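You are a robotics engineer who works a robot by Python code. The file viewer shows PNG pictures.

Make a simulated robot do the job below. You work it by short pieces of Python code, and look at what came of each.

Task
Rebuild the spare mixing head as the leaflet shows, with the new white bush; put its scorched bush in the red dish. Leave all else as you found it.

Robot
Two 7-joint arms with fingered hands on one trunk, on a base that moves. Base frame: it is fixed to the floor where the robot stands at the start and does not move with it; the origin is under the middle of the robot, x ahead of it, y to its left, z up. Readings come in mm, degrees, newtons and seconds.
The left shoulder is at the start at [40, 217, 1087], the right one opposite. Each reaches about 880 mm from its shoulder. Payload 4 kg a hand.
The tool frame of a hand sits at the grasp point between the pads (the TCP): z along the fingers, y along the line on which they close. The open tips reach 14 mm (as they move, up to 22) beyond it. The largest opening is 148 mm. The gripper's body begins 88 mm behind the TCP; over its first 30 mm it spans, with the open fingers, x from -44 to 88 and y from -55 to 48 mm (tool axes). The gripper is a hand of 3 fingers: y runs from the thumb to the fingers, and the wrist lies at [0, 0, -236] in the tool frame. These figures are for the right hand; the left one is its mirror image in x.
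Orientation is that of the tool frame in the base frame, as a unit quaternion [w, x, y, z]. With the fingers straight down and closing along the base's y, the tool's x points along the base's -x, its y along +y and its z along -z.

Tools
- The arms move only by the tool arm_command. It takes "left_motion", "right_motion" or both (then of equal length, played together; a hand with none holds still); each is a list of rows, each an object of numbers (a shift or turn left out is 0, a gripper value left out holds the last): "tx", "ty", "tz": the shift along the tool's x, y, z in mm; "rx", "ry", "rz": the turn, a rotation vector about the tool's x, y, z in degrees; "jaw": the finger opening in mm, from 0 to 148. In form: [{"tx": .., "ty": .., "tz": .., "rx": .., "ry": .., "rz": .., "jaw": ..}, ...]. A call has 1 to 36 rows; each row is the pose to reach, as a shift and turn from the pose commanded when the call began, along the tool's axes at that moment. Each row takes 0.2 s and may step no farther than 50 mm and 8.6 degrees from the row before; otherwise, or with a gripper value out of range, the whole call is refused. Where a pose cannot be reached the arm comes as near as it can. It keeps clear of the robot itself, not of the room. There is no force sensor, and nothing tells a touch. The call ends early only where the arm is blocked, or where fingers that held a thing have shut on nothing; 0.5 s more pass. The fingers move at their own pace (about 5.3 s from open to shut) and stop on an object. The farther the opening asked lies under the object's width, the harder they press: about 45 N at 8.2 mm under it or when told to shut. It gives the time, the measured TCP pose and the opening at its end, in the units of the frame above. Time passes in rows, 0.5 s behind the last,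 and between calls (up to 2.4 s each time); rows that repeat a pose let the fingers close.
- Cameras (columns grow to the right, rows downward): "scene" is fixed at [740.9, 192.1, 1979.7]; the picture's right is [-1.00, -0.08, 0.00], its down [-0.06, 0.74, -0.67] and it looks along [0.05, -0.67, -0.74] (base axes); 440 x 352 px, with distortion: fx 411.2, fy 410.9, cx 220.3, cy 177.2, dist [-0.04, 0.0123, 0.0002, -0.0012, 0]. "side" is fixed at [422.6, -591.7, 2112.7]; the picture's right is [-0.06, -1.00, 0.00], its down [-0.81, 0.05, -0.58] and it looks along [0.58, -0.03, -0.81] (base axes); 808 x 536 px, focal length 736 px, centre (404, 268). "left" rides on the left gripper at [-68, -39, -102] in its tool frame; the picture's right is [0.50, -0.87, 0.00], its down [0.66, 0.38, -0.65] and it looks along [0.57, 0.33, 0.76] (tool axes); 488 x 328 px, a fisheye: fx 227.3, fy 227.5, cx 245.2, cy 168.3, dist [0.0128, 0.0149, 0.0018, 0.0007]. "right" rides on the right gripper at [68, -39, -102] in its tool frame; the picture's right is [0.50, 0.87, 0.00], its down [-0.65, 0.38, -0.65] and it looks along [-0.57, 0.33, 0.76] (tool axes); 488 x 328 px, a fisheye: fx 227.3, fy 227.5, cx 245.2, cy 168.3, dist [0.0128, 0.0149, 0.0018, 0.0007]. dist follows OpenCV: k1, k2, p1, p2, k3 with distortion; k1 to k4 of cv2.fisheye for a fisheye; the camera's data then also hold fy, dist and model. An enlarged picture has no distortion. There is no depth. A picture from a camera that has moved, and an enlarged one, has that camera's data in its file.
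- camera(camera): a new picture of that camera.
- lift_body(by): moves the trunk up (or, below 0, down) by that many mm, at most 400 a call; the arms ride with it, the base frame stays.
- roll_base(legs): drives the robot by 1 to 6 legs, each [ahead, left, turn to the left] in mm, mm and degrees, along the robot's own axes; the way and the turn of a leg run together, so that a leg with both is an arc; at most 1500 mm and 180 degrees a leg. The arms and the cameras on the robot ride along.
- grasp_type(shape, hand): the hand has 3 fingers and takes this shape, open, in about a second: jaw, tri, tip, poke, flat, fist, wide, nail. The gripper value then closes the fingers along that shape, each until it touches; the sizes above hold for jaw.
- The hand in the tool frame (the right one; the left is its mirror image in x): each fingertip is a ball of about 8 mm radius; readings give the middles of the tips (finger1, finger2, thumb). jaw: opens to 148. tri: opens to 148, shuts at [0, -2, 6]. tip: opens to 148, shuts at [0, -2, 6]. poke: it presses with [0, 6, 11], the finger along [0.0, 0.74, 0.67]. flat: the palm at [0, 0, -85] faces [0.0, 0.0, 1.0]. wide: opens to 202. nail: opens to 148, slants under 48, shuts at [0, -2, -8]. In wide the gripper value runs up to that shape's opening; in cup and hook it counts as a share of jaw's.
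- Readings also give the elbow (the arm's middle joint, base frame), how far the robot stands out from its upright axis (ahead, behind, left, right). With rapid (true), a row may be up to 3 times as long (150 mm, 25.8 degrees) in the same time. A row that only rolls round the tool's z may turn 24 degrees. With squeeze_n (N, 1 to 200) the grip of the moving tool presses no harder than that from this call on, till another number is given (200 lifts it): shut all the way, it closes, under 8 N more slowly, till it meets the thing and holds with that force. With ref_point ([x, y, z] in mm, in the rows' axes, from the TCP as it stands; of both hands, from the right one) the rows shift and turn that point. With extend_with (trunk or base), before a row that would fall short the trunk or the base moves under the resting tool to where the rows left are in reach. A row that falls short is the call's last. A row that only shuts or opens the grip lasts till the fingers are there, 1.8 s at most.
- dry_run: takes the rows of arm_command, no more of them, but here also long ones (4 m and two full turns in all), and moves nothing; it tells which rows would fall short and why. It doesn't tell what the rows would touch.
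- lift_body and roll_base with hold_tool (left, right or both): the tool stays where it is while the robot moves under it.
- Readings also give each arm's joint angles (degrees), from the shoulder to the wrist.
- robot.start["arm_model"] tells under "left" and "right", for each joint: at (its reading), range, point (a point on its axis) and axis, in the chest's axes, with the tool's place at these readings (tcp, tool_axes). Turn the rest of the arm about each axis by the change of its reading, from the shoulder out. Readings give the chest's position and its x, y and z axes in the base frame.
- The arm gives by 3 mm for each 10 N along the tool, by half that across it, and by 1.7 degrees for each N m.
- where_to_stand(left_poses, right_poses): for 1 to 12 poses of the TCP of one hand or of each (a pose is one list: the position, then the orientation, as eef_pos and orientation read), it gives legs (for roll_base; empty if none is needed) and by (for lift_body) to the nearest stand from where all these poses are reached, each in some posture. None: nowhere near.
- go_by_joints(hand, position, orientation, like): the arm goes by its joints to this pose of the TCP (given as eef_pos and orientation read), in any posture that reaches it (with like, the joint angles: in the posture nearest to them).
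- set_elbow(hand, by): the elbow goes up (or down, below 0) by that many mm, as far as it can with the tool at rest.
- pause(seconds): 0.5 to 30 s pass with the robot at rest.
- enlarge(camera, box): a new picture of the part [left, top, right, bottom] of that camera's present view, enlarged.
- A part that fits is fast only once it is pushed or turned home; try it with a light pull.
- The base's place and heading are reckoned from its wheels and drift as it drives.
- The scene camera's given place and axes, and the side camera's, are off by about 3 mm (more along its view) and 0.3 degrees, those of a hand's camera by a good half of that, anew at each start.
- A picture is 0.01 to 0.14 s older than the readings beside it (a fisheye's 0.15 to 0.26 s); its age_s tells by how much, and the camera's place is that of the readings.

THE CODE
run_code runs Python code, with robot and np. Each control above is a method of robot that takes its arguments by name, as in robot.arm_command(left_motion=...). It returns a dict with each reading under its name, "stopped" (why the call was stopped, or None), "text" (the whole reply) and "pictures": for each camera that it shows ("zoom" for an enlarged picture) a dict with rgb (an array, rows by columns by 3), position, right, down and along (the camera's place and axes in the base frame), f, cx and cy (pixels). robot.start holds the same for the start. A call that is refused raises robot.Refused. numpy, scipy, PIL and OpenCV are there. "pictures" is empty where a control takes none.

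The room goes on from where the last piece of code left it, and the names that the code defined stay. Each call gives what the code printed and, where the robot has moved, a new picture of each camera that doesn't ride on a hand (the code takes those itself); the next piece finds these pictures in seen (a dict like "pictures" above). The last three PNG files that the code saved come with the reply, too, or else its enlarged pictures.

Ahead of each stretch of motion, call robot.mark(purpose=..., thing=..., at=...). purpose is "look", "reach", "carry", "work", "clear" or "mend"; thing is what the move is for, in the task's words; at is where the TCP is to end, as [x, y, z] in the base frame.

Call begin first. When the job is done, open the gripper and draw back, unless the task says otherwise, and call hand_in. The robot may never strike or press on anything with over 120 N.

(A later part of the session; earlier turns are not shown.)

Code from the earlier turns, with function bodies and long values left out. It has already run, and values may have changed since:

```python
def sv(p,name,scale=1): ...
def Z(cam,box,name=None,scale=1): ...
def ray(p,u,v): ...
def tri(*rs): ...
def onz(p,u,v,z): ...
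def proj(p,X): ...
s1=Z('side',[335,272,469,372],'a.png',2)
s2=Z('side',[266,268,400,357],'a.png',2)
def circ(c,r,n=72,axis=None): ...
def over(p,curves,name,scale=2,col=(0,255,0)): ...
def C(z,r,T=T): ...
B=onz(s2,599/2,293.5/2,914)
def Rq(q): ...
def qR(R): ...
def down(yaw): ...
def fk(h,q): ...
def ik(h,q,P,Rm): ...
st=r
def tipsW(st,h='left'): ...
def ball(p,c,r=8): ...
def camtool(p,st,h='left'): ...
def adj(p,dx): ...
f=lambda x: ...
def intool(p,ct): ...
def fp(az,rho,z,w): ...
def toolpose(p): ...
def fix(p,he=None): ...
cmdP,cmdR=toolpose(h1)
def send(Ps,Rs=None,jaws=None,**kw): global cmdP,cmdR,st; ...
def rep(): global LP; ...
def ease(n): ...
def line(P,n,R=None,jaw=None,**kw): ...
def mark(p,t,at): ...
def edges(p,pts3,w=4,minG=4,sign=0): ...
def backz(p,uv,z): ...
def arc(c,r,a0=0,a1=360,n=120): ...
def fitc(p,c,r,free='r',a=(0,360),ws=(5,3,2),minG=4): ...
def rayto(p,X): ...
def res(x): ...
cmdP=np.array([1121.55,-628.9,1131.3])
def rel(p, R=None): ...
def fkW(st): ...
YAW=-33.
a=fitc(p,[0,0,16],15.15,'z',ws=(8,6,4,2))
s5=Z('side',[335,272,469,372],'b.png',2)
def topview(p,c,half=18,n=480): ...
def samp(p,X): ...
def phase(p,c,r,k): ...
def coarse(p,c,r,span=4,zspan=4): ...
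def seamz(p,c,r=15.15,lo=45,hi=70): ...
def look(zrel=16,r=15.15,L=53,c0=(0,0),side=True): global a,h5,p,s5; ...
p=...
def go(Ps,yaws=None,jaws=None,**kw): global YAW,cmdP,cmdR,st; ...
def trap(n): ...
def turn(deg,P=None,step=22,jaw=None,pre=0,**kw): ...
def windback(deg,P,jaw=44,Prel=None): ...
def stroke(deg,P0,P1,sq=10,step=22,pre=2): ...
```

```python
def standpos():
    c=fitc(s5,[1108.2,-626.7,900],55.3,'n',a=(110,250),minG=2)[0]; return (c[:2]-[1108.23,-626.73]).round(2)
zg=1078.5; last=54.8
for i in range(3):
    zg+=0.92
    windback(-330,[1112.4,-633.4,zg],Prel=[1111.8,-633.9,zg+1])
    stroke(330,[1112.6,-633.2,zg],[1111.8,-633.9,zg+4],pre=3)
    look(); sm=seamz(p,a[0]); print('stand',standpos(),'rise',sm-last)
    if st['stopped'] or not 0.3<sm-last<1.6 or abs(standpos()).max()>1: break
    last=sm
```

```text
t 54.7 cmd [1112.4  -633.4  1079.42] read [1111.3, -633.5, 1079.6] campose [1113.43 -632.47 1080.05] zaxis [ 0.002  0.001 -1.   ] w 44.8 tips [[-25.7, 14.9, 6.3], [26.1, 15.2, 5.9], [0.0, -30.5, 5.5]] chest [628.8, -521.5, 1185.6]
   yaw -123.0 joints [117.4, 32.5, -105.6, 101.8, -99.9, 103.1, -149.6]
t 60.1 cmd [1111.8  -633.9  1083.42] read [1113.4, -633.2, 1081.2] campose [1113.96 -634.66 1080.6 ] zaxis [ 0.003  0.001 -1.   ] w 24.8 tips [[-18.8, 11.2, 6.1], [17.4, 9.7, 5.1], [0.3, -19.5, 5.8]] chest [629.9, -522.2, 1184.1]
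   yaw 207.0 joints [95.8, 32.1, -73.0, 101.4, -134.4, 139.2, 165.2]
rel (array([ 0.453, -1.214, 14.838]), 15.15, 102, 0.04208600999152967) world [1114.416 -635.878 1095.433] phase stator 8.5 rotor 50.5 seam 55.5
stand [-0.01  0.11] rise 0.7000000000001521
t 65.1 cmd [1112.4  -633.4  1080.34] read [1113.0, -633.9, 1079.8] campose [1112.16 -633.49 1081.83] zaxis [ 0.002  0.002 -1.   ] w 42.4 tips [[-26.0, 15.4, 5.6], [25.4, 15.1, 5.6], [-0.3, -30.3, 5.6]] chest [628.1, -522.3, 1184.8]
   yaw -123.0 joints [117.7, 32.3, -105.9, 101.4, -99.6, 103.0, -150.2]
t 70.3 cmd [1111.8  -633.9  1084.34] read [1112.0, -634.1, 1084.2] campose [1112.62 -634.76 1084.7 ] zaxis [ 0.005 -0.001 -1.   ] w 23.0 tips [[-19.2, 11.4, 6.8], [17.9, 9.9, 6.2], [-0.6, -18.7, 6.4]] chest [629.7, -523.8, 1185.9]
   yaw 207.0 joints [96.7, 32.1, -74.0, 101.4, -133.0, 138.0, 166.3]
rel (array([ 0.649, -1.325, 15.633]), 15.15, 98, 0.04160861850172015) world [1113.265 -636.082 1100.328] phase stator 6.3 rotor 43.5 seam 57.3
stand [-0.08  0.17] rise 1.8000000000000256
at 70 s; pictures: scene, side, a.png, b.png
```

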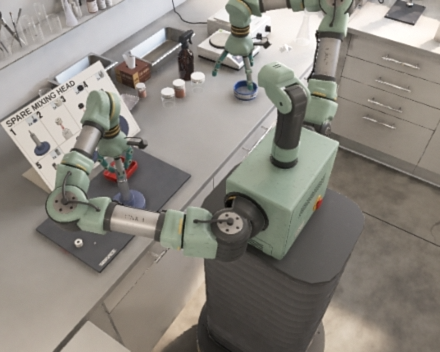

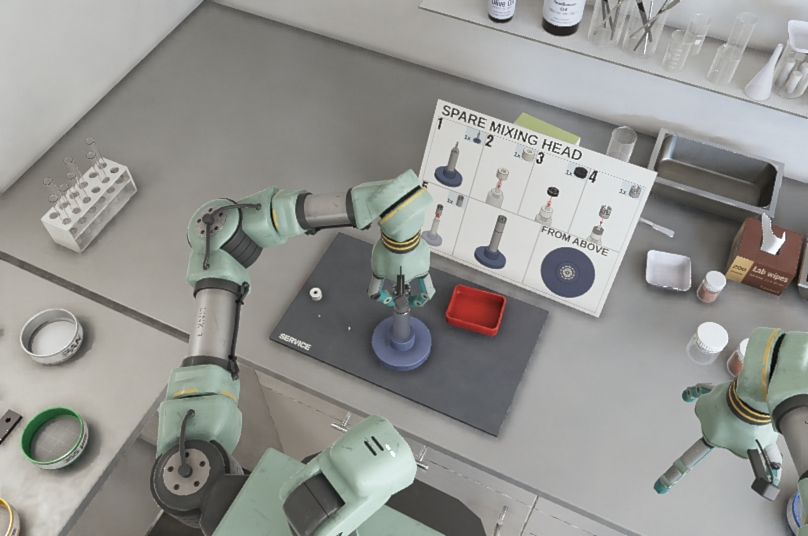

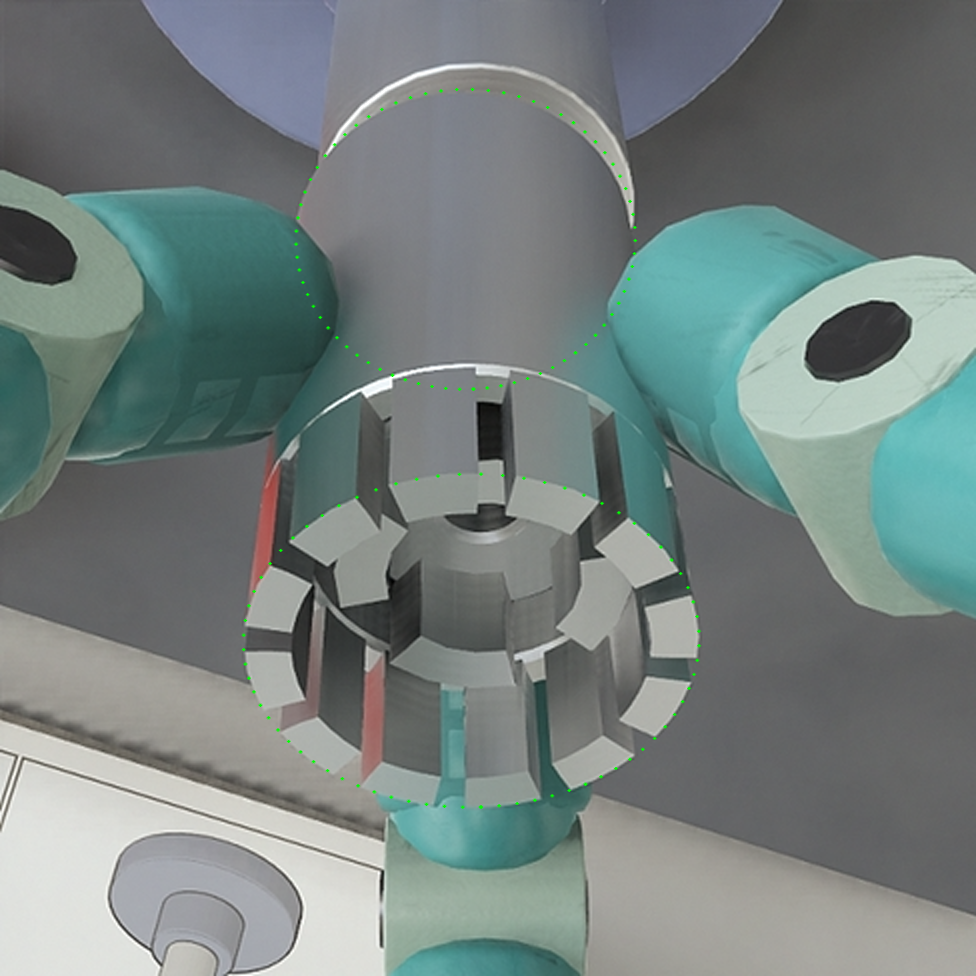

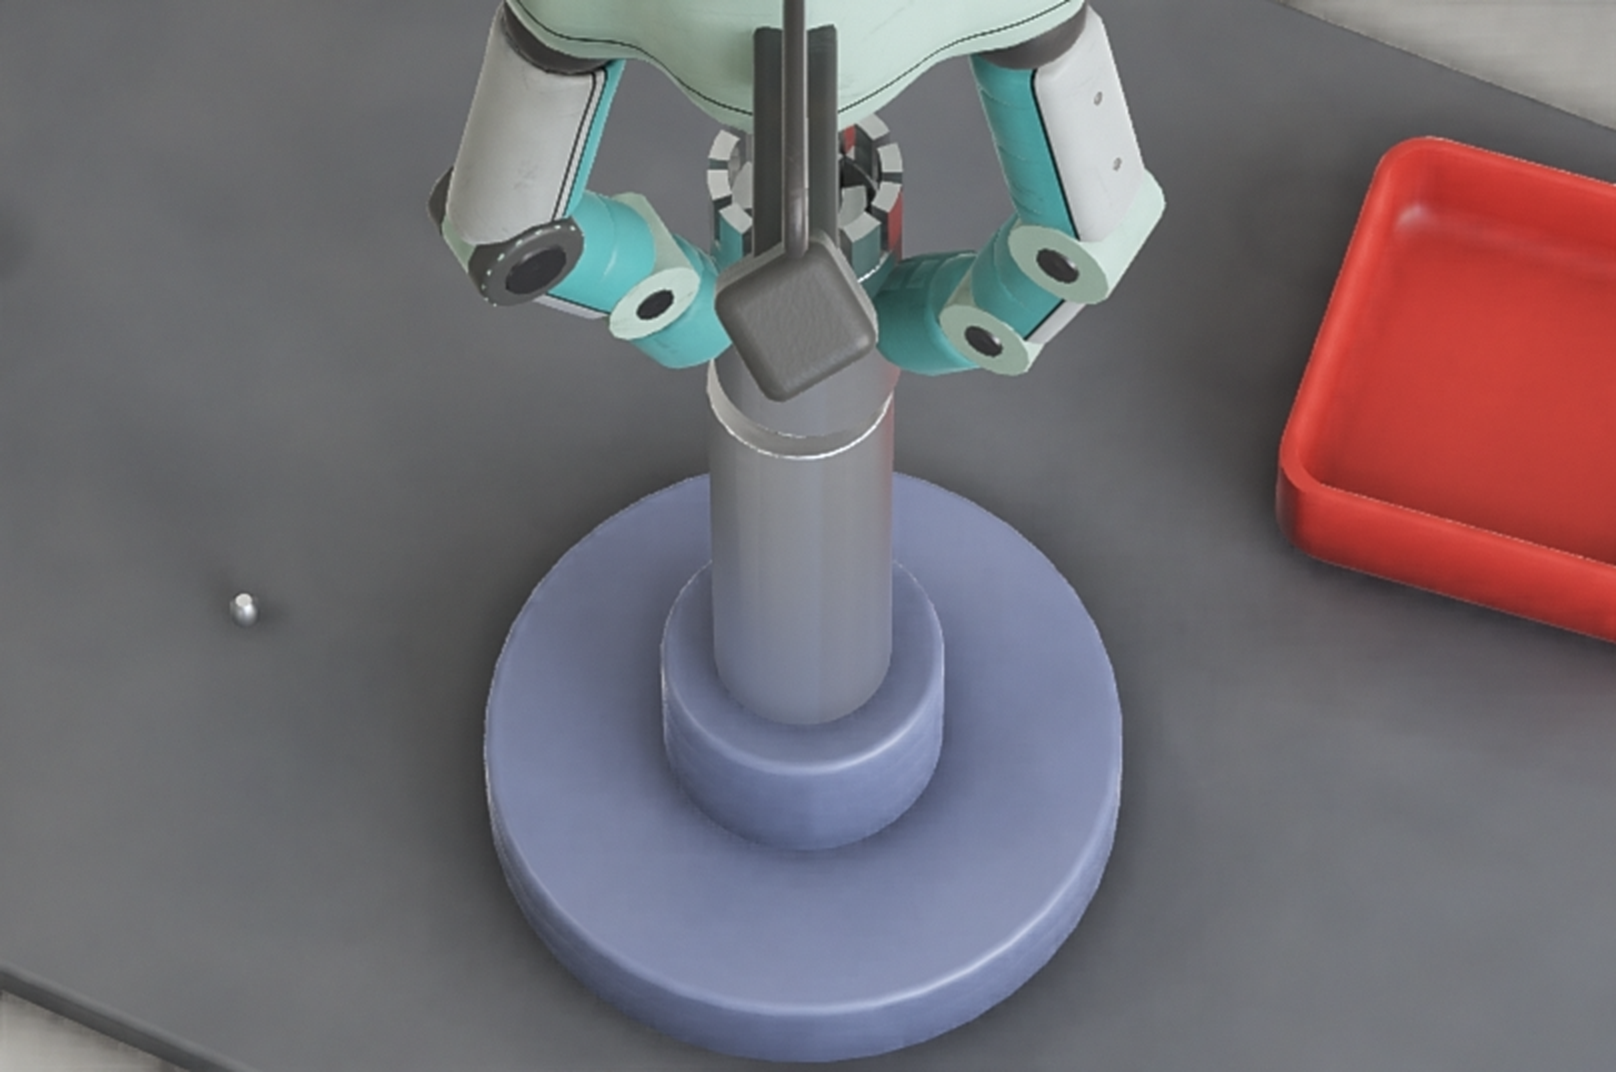

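```python
cb=Z('scene',[88,158,161,218],'c.png',3)
mark('carry','slotted outer sleeve of the mixing head',[1230,-580,945])
line([1111.8,-633.1,1105],5)
look()
cb=Z('scene',[88,148,161,208],'c.png',3); print(standpos())
```

```text
t 71.7 cmd [1111.8 -633.1 1105. ] read [1111.5, -634.1, 1104.3] campose [1111.95 -632.33 1104.15] zaxis [ 0.004  0.002 -1.   ] w 23.0 tips [[-19.2, 11.4, 6.8], [17.9, 9.9, 6.2], [-0.6, -18.7, 6.4]] chest [629.8, -524.2, 1185.9]
rel (array([ 0.246, -1.671, 15.793]), 15.15, 102, 0.06593149888290117) world [1112.196 -634.003 1119.941] phase stator 5.9 rotor 6.0 seam 63.0
[-0.09  0.16]
at 72 s; pictures: scene, side, a.png, b.png, c.png
```

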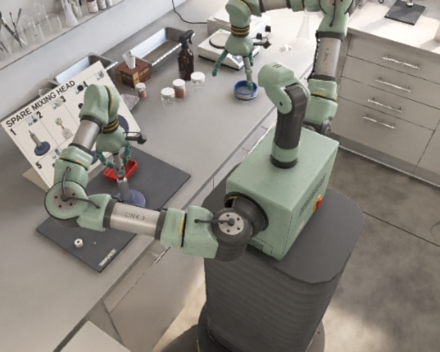

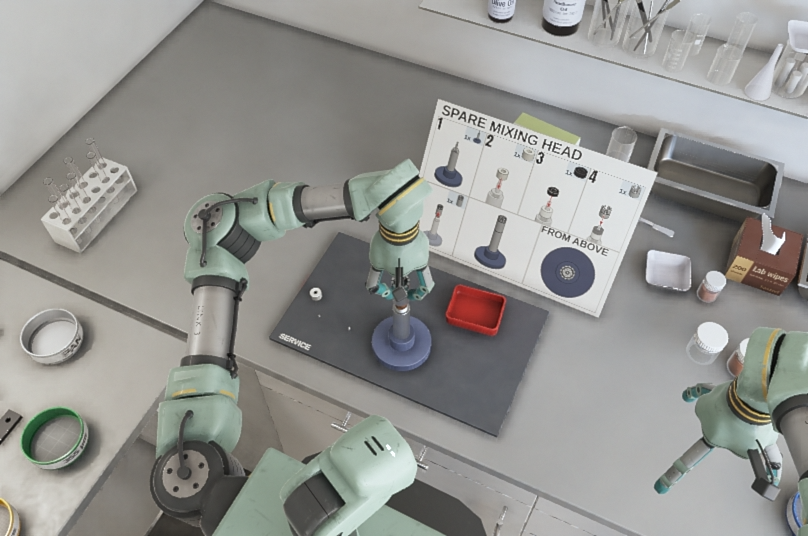

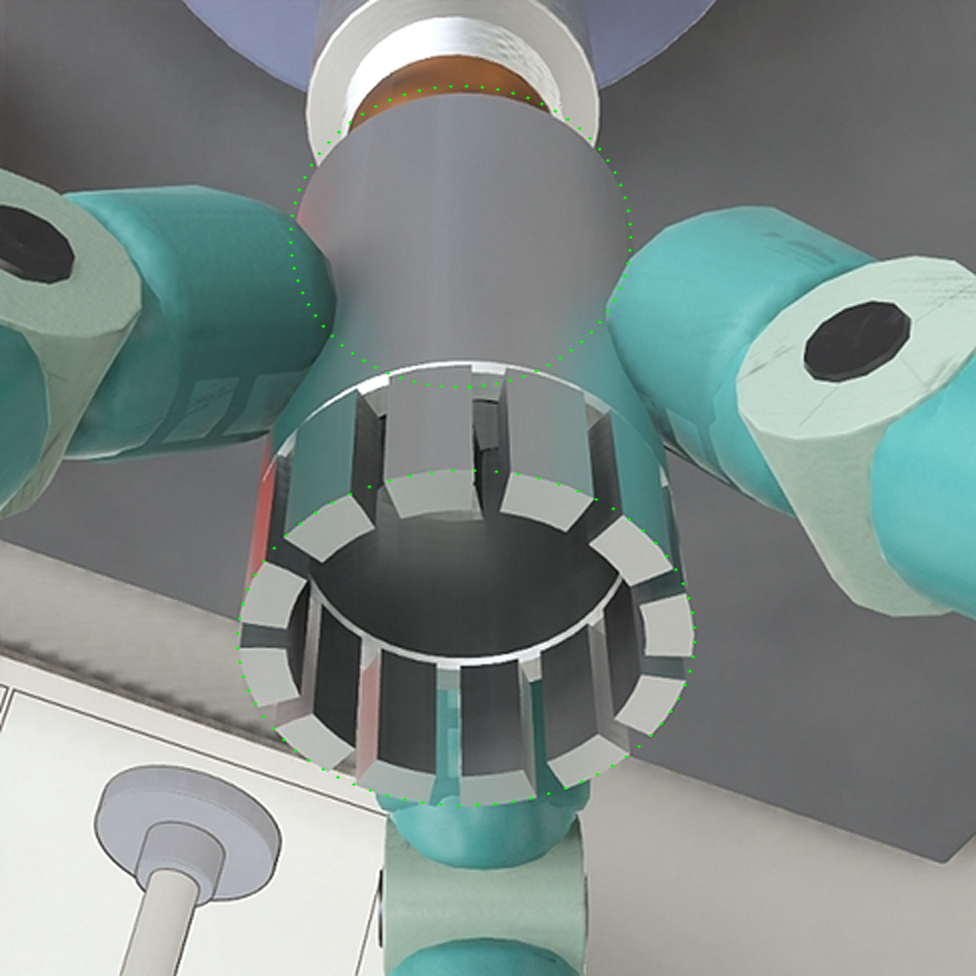

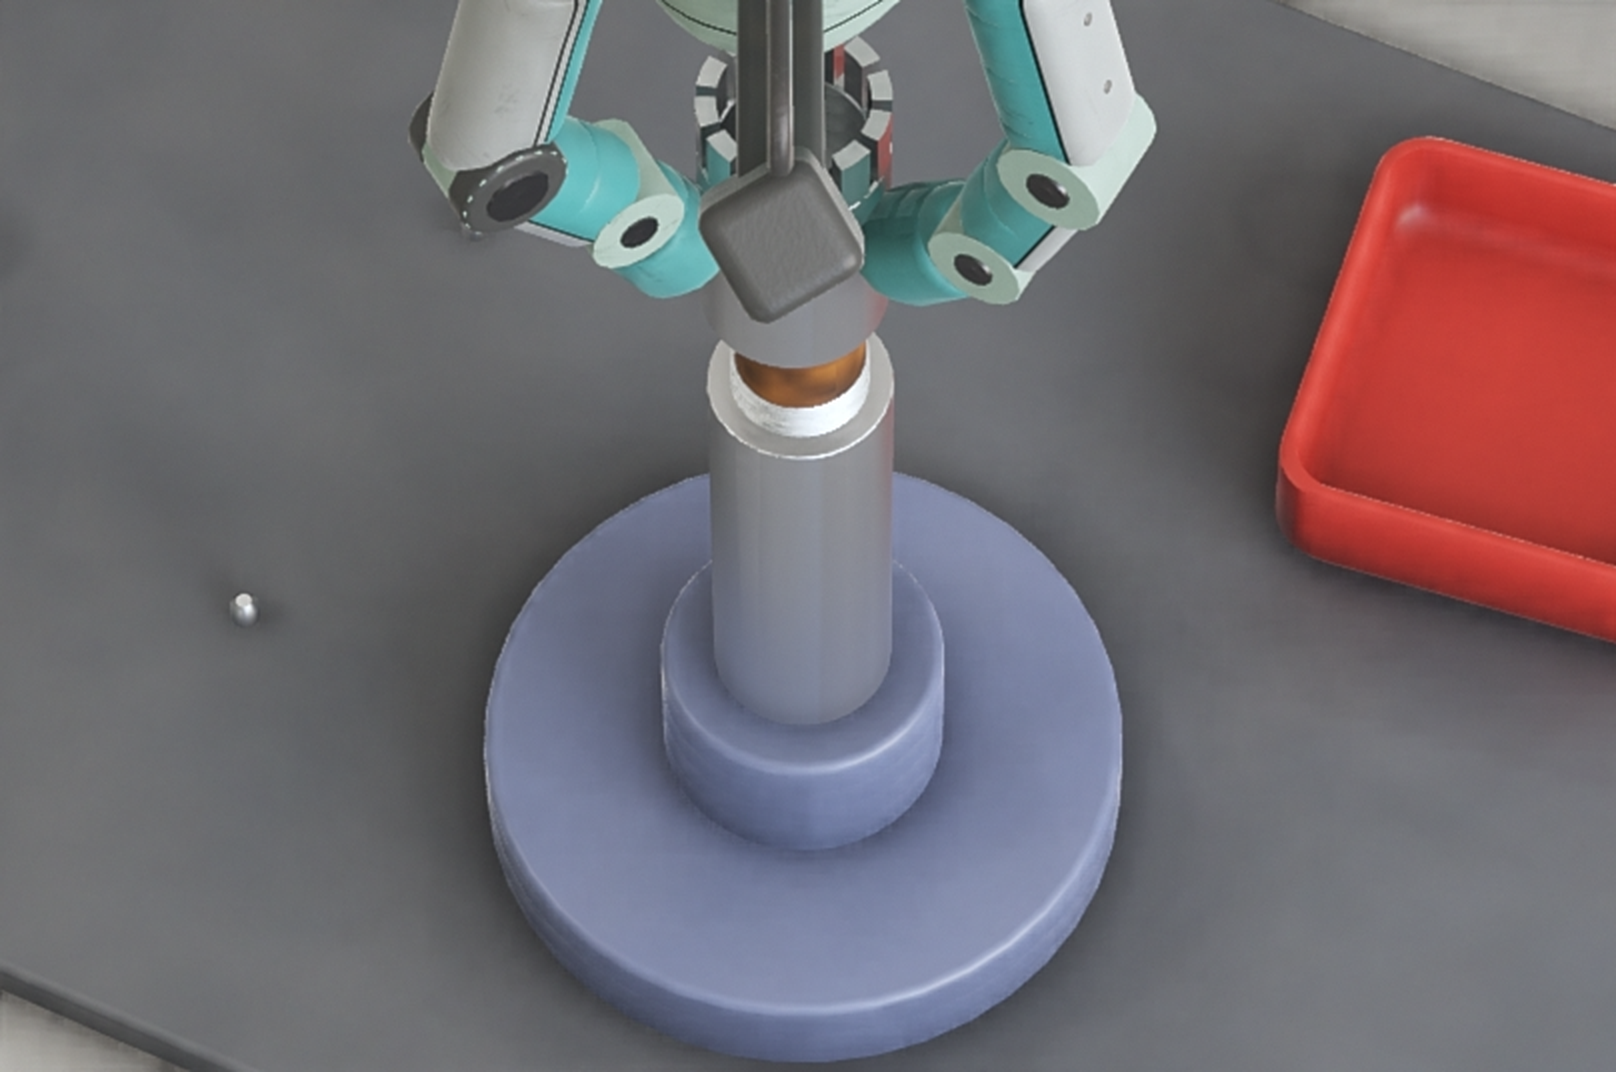

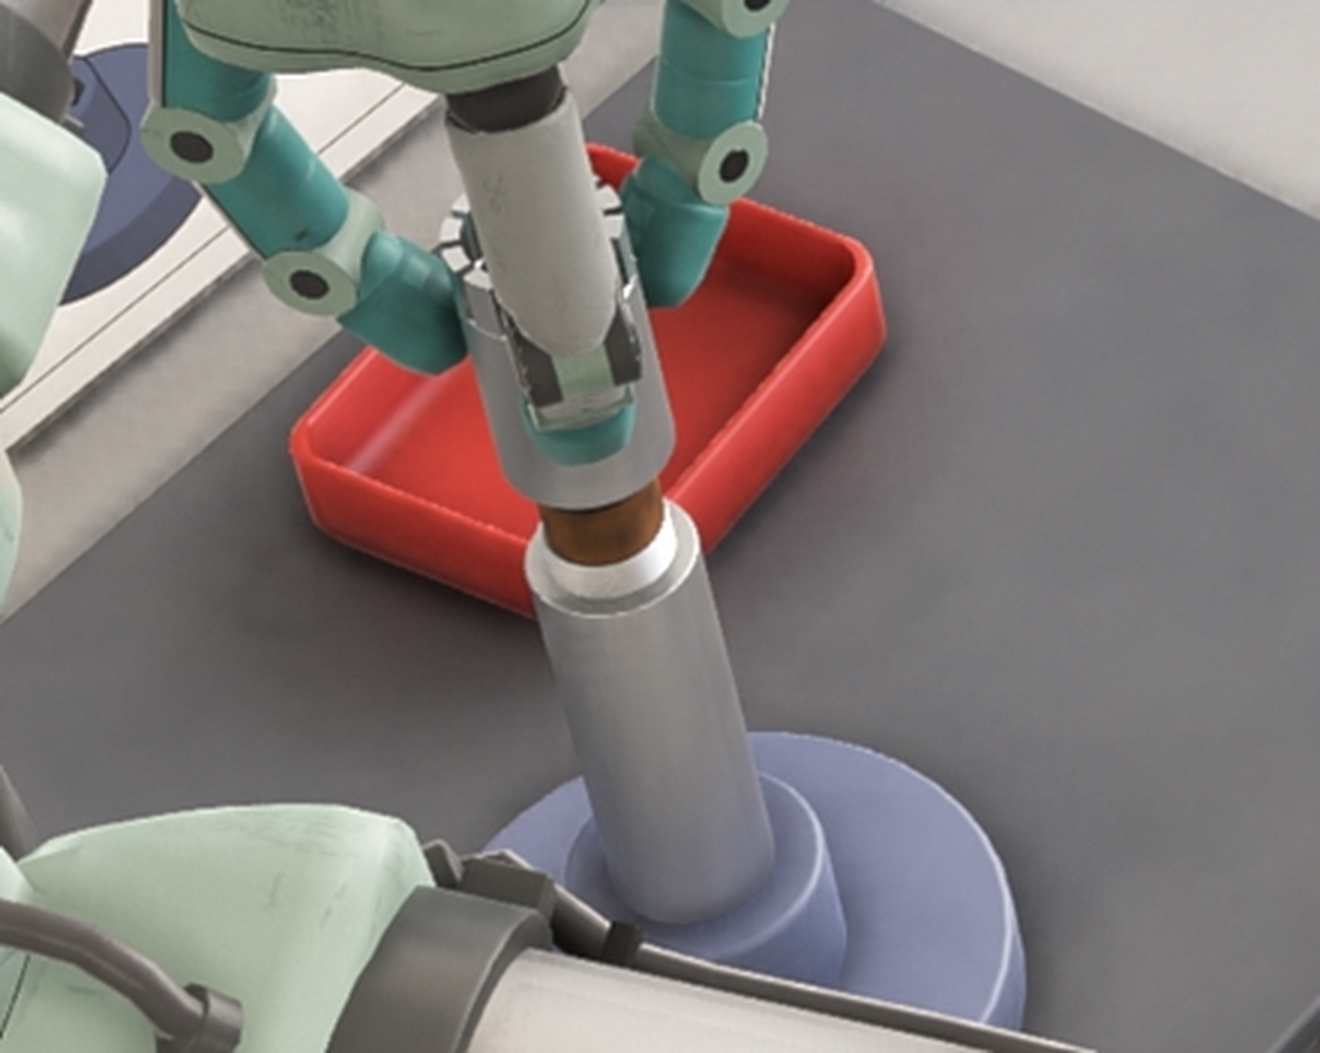

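```python
def route(pts,n,rad=25):
    pts=[cmdP.copy()]+[np.array(q,float) for q in pts]; D=[pts[0]]
    for i in range(1,len(pts)-1):
        a_,b_,c_=pts[i-1:i+2]; r_=rad[i-1] if hasattr(rad,'__len__') else rad
        l1=np.linalg.norm(b_-a_);l2=np.linalg.norm(c_-b_)
        u=b_+(a_-b_)/l1*min(r_,l1*(1 if i==1 else .5)); v=b_+(c_-b_)/l2*min(r_,l2*(1 if i==len(pts)-2 else .5))
        D+=[(1-t)**2*u+2*t*(1-t)*b_+t*t*v for t in np.linspace(0,1,15)]
    D=np.array(D+[pts[-1]]); L_=np.r_[0,np.cumsum(np.linalg.norm(np.diff(D,axis=0),axis=1))]
    s=ease(n)*L_[-1]; return np.stack([np.interp(s,L_,D[:,k]) for k in range(3)],1)
def yawsched(n,y1,i0,i1):
    return list(YAW+(y1-YAW)*np.r_[np.zeros(i0),trap(i1-i0),np.ones(n-i1)])
PA=np.array([1232,-580.2])
off=down(-33).apply([0,1.5,0])[:2]
Ps=route([[1111.8,-633.5,1158],[*(PA-off),1125],[*(PA-off),962]],21,rad=[24,50]); ys=yawsched(21,-33,4,17)
print(np.c_[Ps,ys].round())
go(Ps,ys)
hA=Z('left',[190,55,310,215]);p=rel(hA); a=fitc(p,coarse(p,[*off,15.6],15.15),15.15,'z',ws=(4,3,2));print(a)
over(p,[circ(a[0],15.15),circ(a[0]-[0,0,52.3],15.15)],'a.png',2)
sA=Z('side',[310,250,444,339],'b.png',2)
```

```text
[[1112. -633. 1107.  207.]
 [1112. -633. 1113.  207.]
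 [1112. -633. 1123.  207.]
 [1112. -633. 1136.  207.]
 [1117. -631. 1150.  197.]
 [1132. -625. 1152.  177.]
 [1150. -617. 1147.  157.]
 [1169. -609. 1142.  137.]
 [1189. -600. 1137.  117.]
 [1208. -592. 1128.   97.]
 [1223. -585. 1111.   77.]
 [1230. -582. 1090.   57.]
 [1231. -581. 1067.   37.]
 [1231. -581. 1046.   17.]
 [1231. -581. 1026.   -3.]
 [1231. -581. 1008.  -23.]
 [1231. -581.  993.  -33.]
 [1231. -581.  980.  -33.]
 [1231. -581.  970.  -33.]
 [1231. -581.  964.  -33.]
 [1231. -581.  962.  -33.]]
Traceback (most recent call last):
  File "code37", line 16, in <module>
    go(Ps,ys)
    ~~^^^^^^^
  File "code32", line 11, in go
    st=robot.arm_command(left_motion=rows,**kw)
Refused: row 5 steps farther than a row can; nothing moved
at 72 s; pictures: scene, side
```

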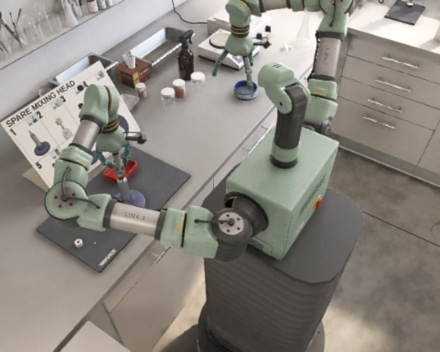

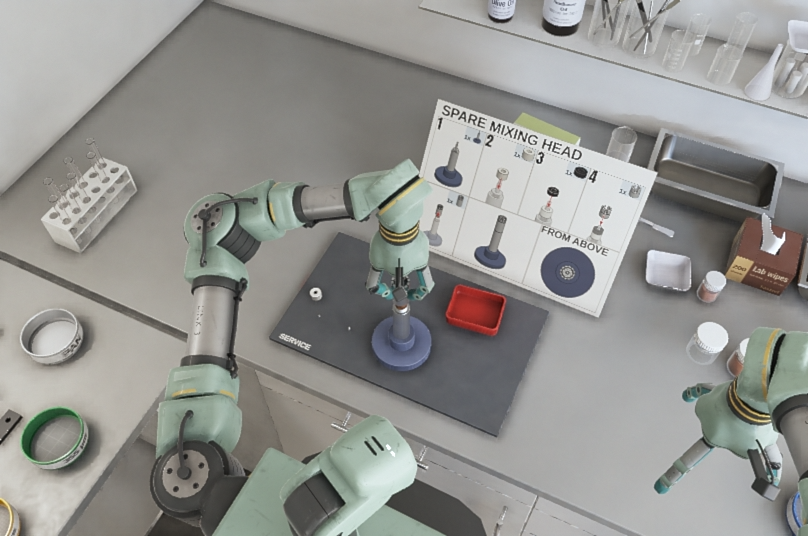

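```python
y1=80
off=down(y1).apply([0,1.5,0])[:2]
Ps=route([[1111.8,-633.5,1158],[*(PA-off),1125],[*(PA-off),962]],21,rad=[24,50]); ys=yawsched(21,y1,4,20)
go(Ps,ys)
hA=Z('left',[170,55,330,215]);p=rel(hA); a=fitc(p,coarse(p,[*off,15.6],15.15),15.15,'z',ws=(4,3,2));print(a)
over(p,[circ(a[0],15.15),circ(a[0]-[0,0,52.3],15.15)],'a.png',2)
sA=Z('side',[310,250,444,339],'b.png',2)
```

```text
t 76.3 cmd [1233.48 -580.46  962.  ] read [1234.3, -580.4, 960.3] campose [1233.18 -580.54  961.68] zaxis [-0.003 -0.004 -1.   ] w 23.0 tips [[-19.2, 11.4, 6.8], [17.1, 9.1, 5.6], [-0.6, -18.7, 6.4]] chest [629.9, -523.6, 1185.9]
   yaw 80.0 joints [96.2, 40.6, -97.8, 86.6, -117.8, 104.2, 33.2]
(array([-0.488,  1.951, 16.536]), 15.15, 103, 0.1386467941838685)
at 76 s; pictures: scene, side, a.png, b.png
```

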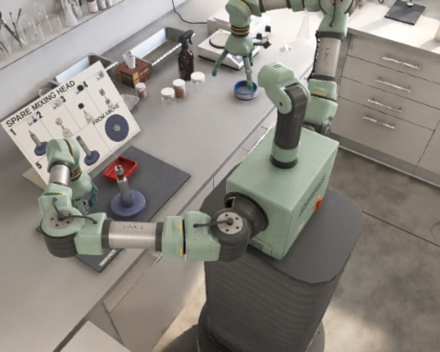

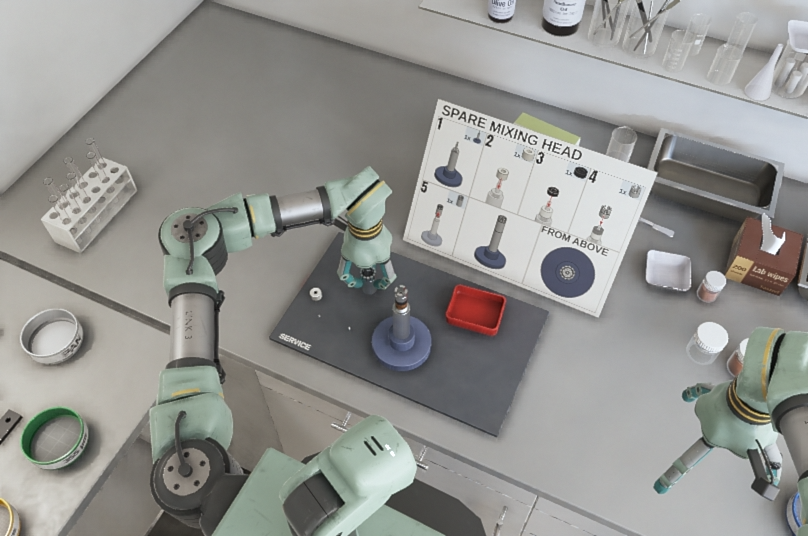

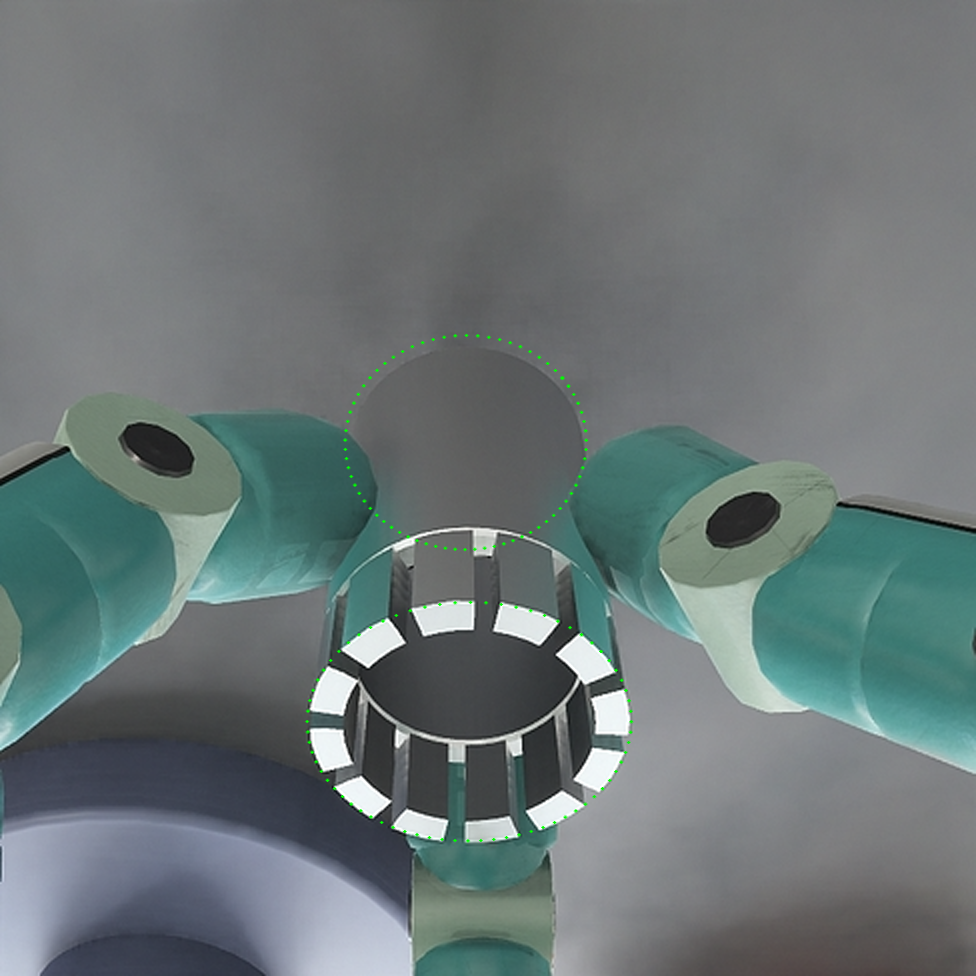

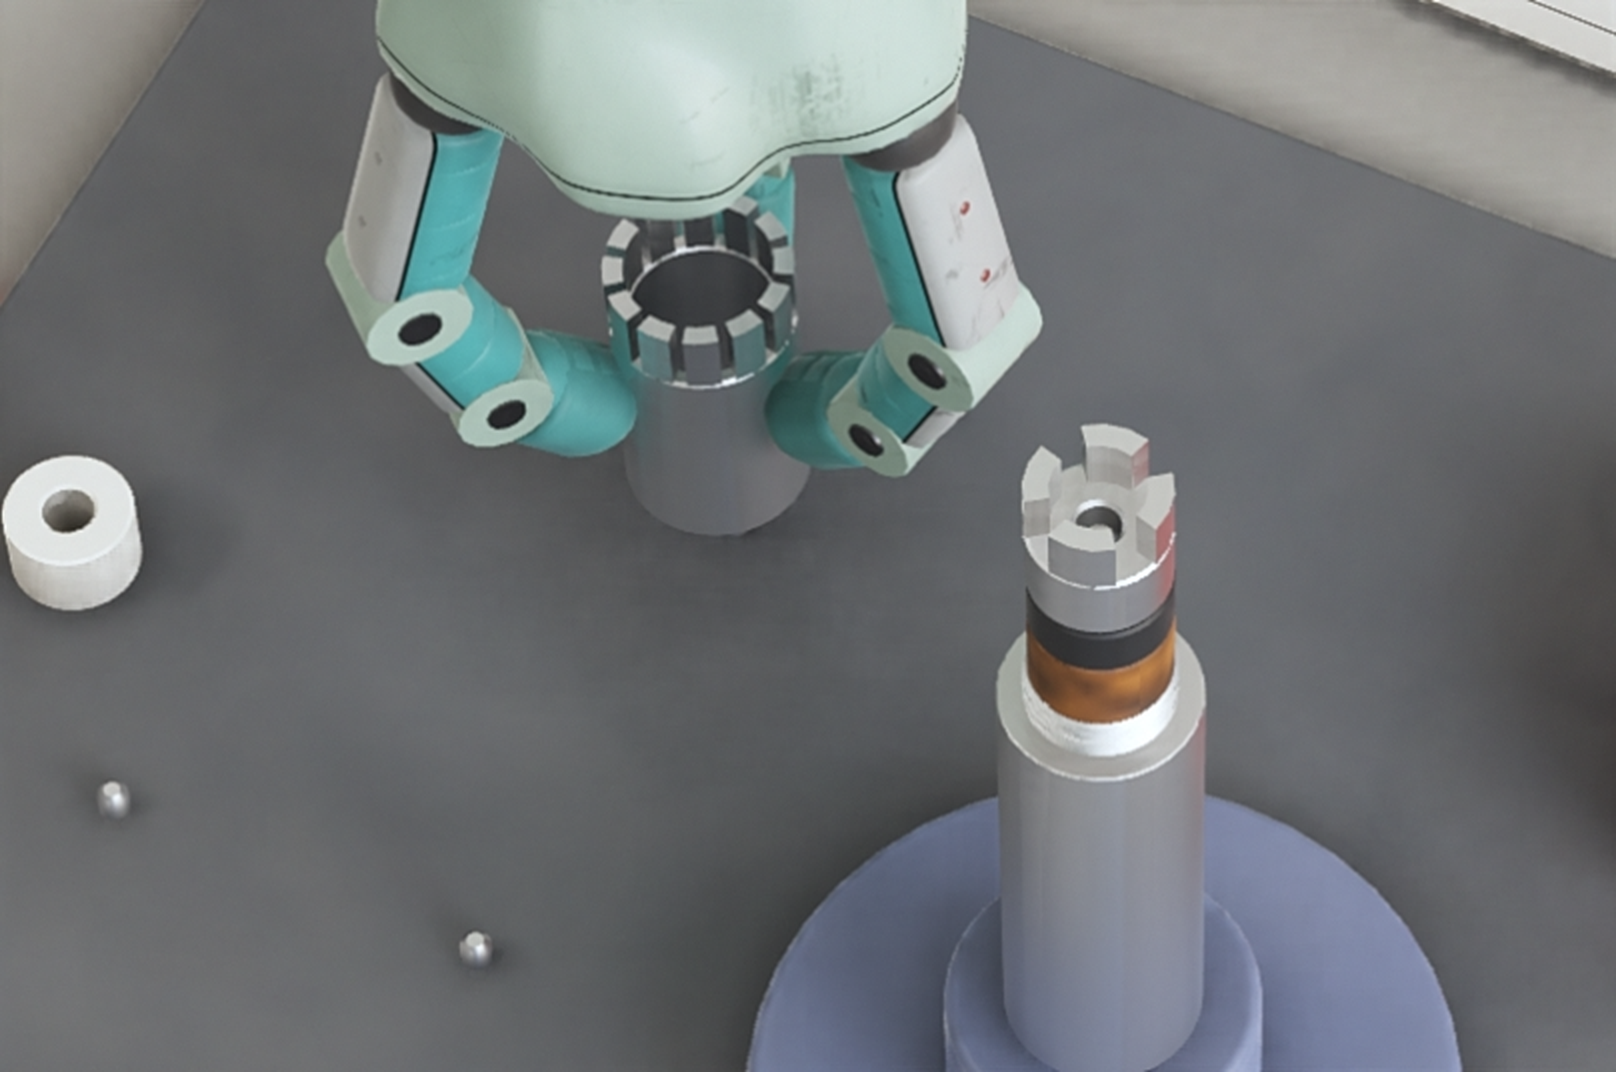

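```python
print('pinA side',onz(s1,474/2,214/2,905.3),'stator bottom',fitc(sA,onz(sA,718/2,459/2,919.6),15.2,'n',a=(110,250),minG=1.5))
sk=Z('side',[356,272,446,332])
Hs=np.array([1116.456,-627.028])+[-8.65,0.88]
cur=[arc([*Hs,z],r,90,270,30) for z,r in ((1033.2,15.2),(1042,11.2),(1055.5,10.7),(1064,10.7),(1075,10.7),(1085,10.7))]+[circ([*Hs,1085],10.7)]
over(sk,cur,'a.png',2)
zs=np.arange(1030,1090,.25); v=np.array([samp(sk,arc([*Hs,z],10.7,165,175,8)).mean() for z in zs]); g=np.gradient(v)
print([(z,round(x,1)) for z,x,l,r_ in zip(zs[1:-1],g[1:-1],g[:-2],g[2:]) if abs(x)>2.5 and abs(x)>=abs(l) and abs(x)>=abs(r_)])
print(fitc(sk,[*Hs,1085],10.7), fitc(s2,B,10.7),fitc(s2,B,4.1))
cb=Z('scene',[100,155,146,192],'c.png',3)
```

```text
pinA side [1227.161 -572.476  905.3  ] stator bottom (array([1227.237, -570.398,  919.6  ]), 15.2, 120, 0.04244485564162659)
[(np.float64(1031.5), np.float64(12.6)), (np.float64(1040.0), np.float64(-33.5)), (np.float64(1053.25), np.float64(4.8)), (np.float64(1054.25), np.float64(-16.4)), (np.float64(1062.25), np.float64(7.1)), (np.float64(1063.25), np.float64(-8.8)), (np.float64(1064.0), np.float64(25.9)), (np.float64(1075.0), np.float64(18.8)), (np.float64(1076.0), np.float64(-19.2)), (np.float64(1084.75), np.float64(17.6))]
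(array([1107.479, -626.054, 1085.   ]), np.float64(10.58014324297891), 82, 0.04528362445992862) (array([1226.509, -464.887,  914.   ]), np.float64(10.669657263059952), 120, 0.03571632470363095) (array([1226.458, -464.886,  914.   ]), np.float64(4.229986576494969), 120, 0.032084374686808914)
at 76 s; pictures: a.png, c.png
```

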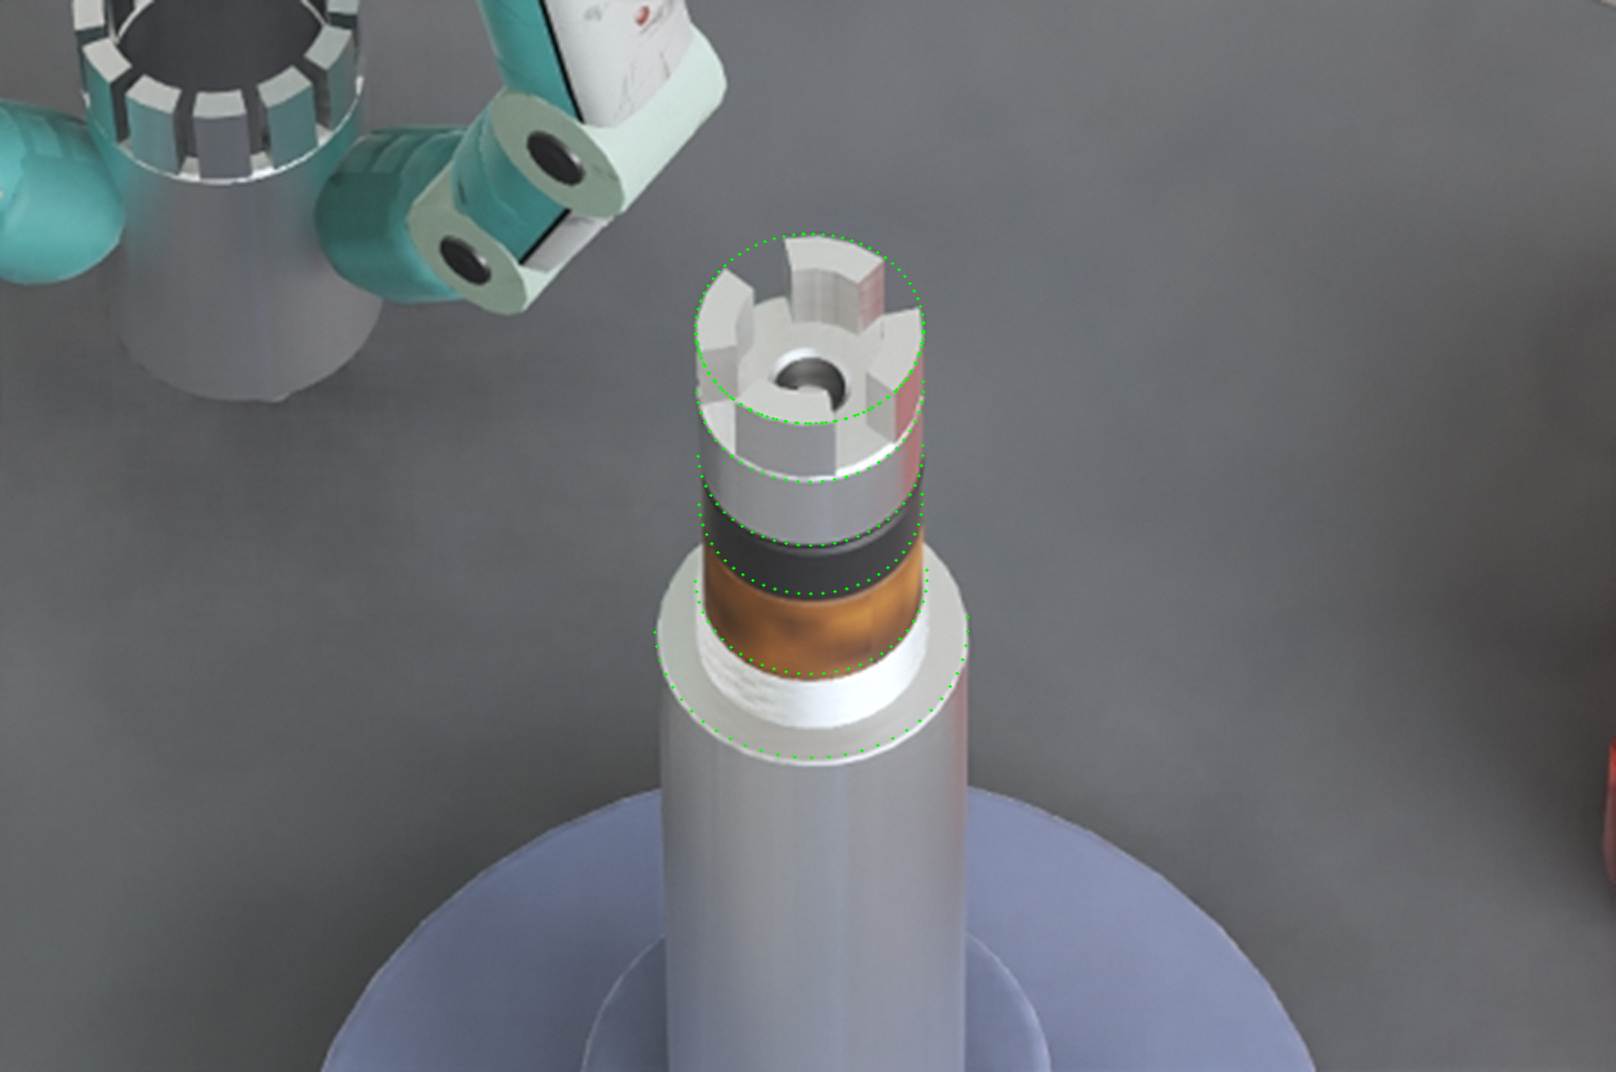

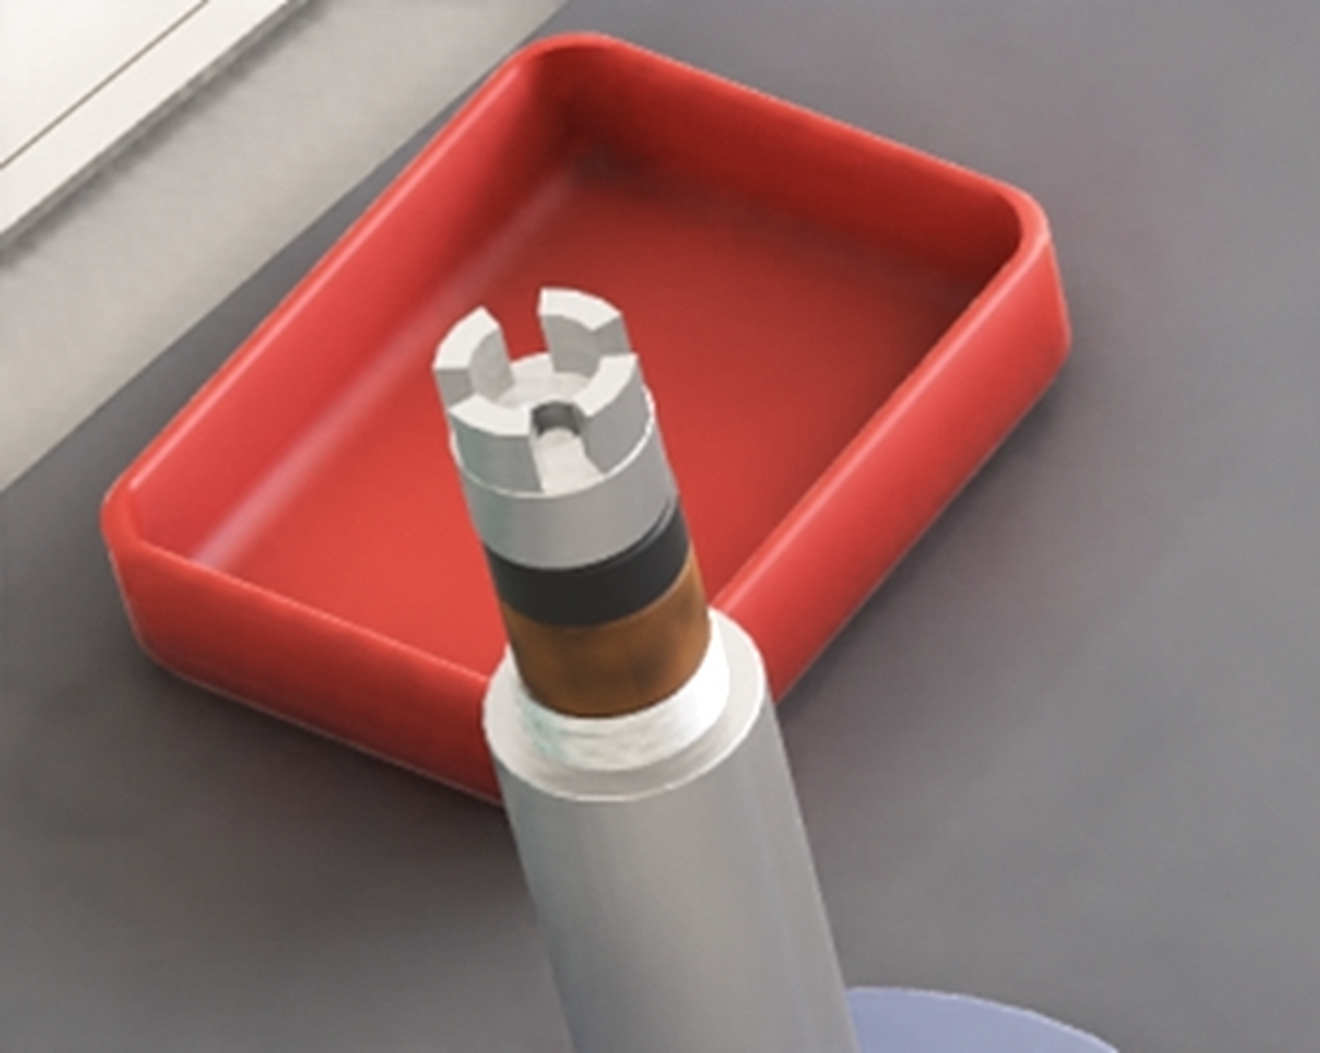

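```python
mark('carry','slotted outer sleeve of the mixing head',[1233.5,-582,942])
line([1233.5,-582.2,941.5],5)
hA=Z('left',[170,55,330,215]);p=rel(hA); a=fitc(p,coarse(p,[0,1,16],15.15),15.15,'z',ws=(4,3,2));print(a)
over(p,[circ(a[0],15.15),circ(a[0]-[0,0,52.3],15.15)],'a.png',2)
sA=Z('side',[310,250,444,339],'b.png',2)
print(fitc(sA,[1227.2,-572.4,900],15.2,'n',a=(110,250),minG=1.5,ws=(10,5,3,2)))
```

```text
t 77.5 cmd [1233.5 -582.2  941.5] read [1235.7, -583.2, 945.8] campose [1235.39 -584.92  945.42] zaxis [ 0.    -0.005 -1.   ] w 23.5 tips [[-19.2, 11.4, 6.8], [16.5, 10.2, 5.0], [-0.6, -18.7, 6.4]] chest [628.2, -521.6, 1185.4]
(array([-1.547,  1.119, 16.667]), 15.15, 107, 0.041372966232335884)
(array([1231.632, -571.902,  900.   ]), 15.2, 120, 0.021971980609310826)
at 78 s; pictures: scene, side, a.png, b.png
```

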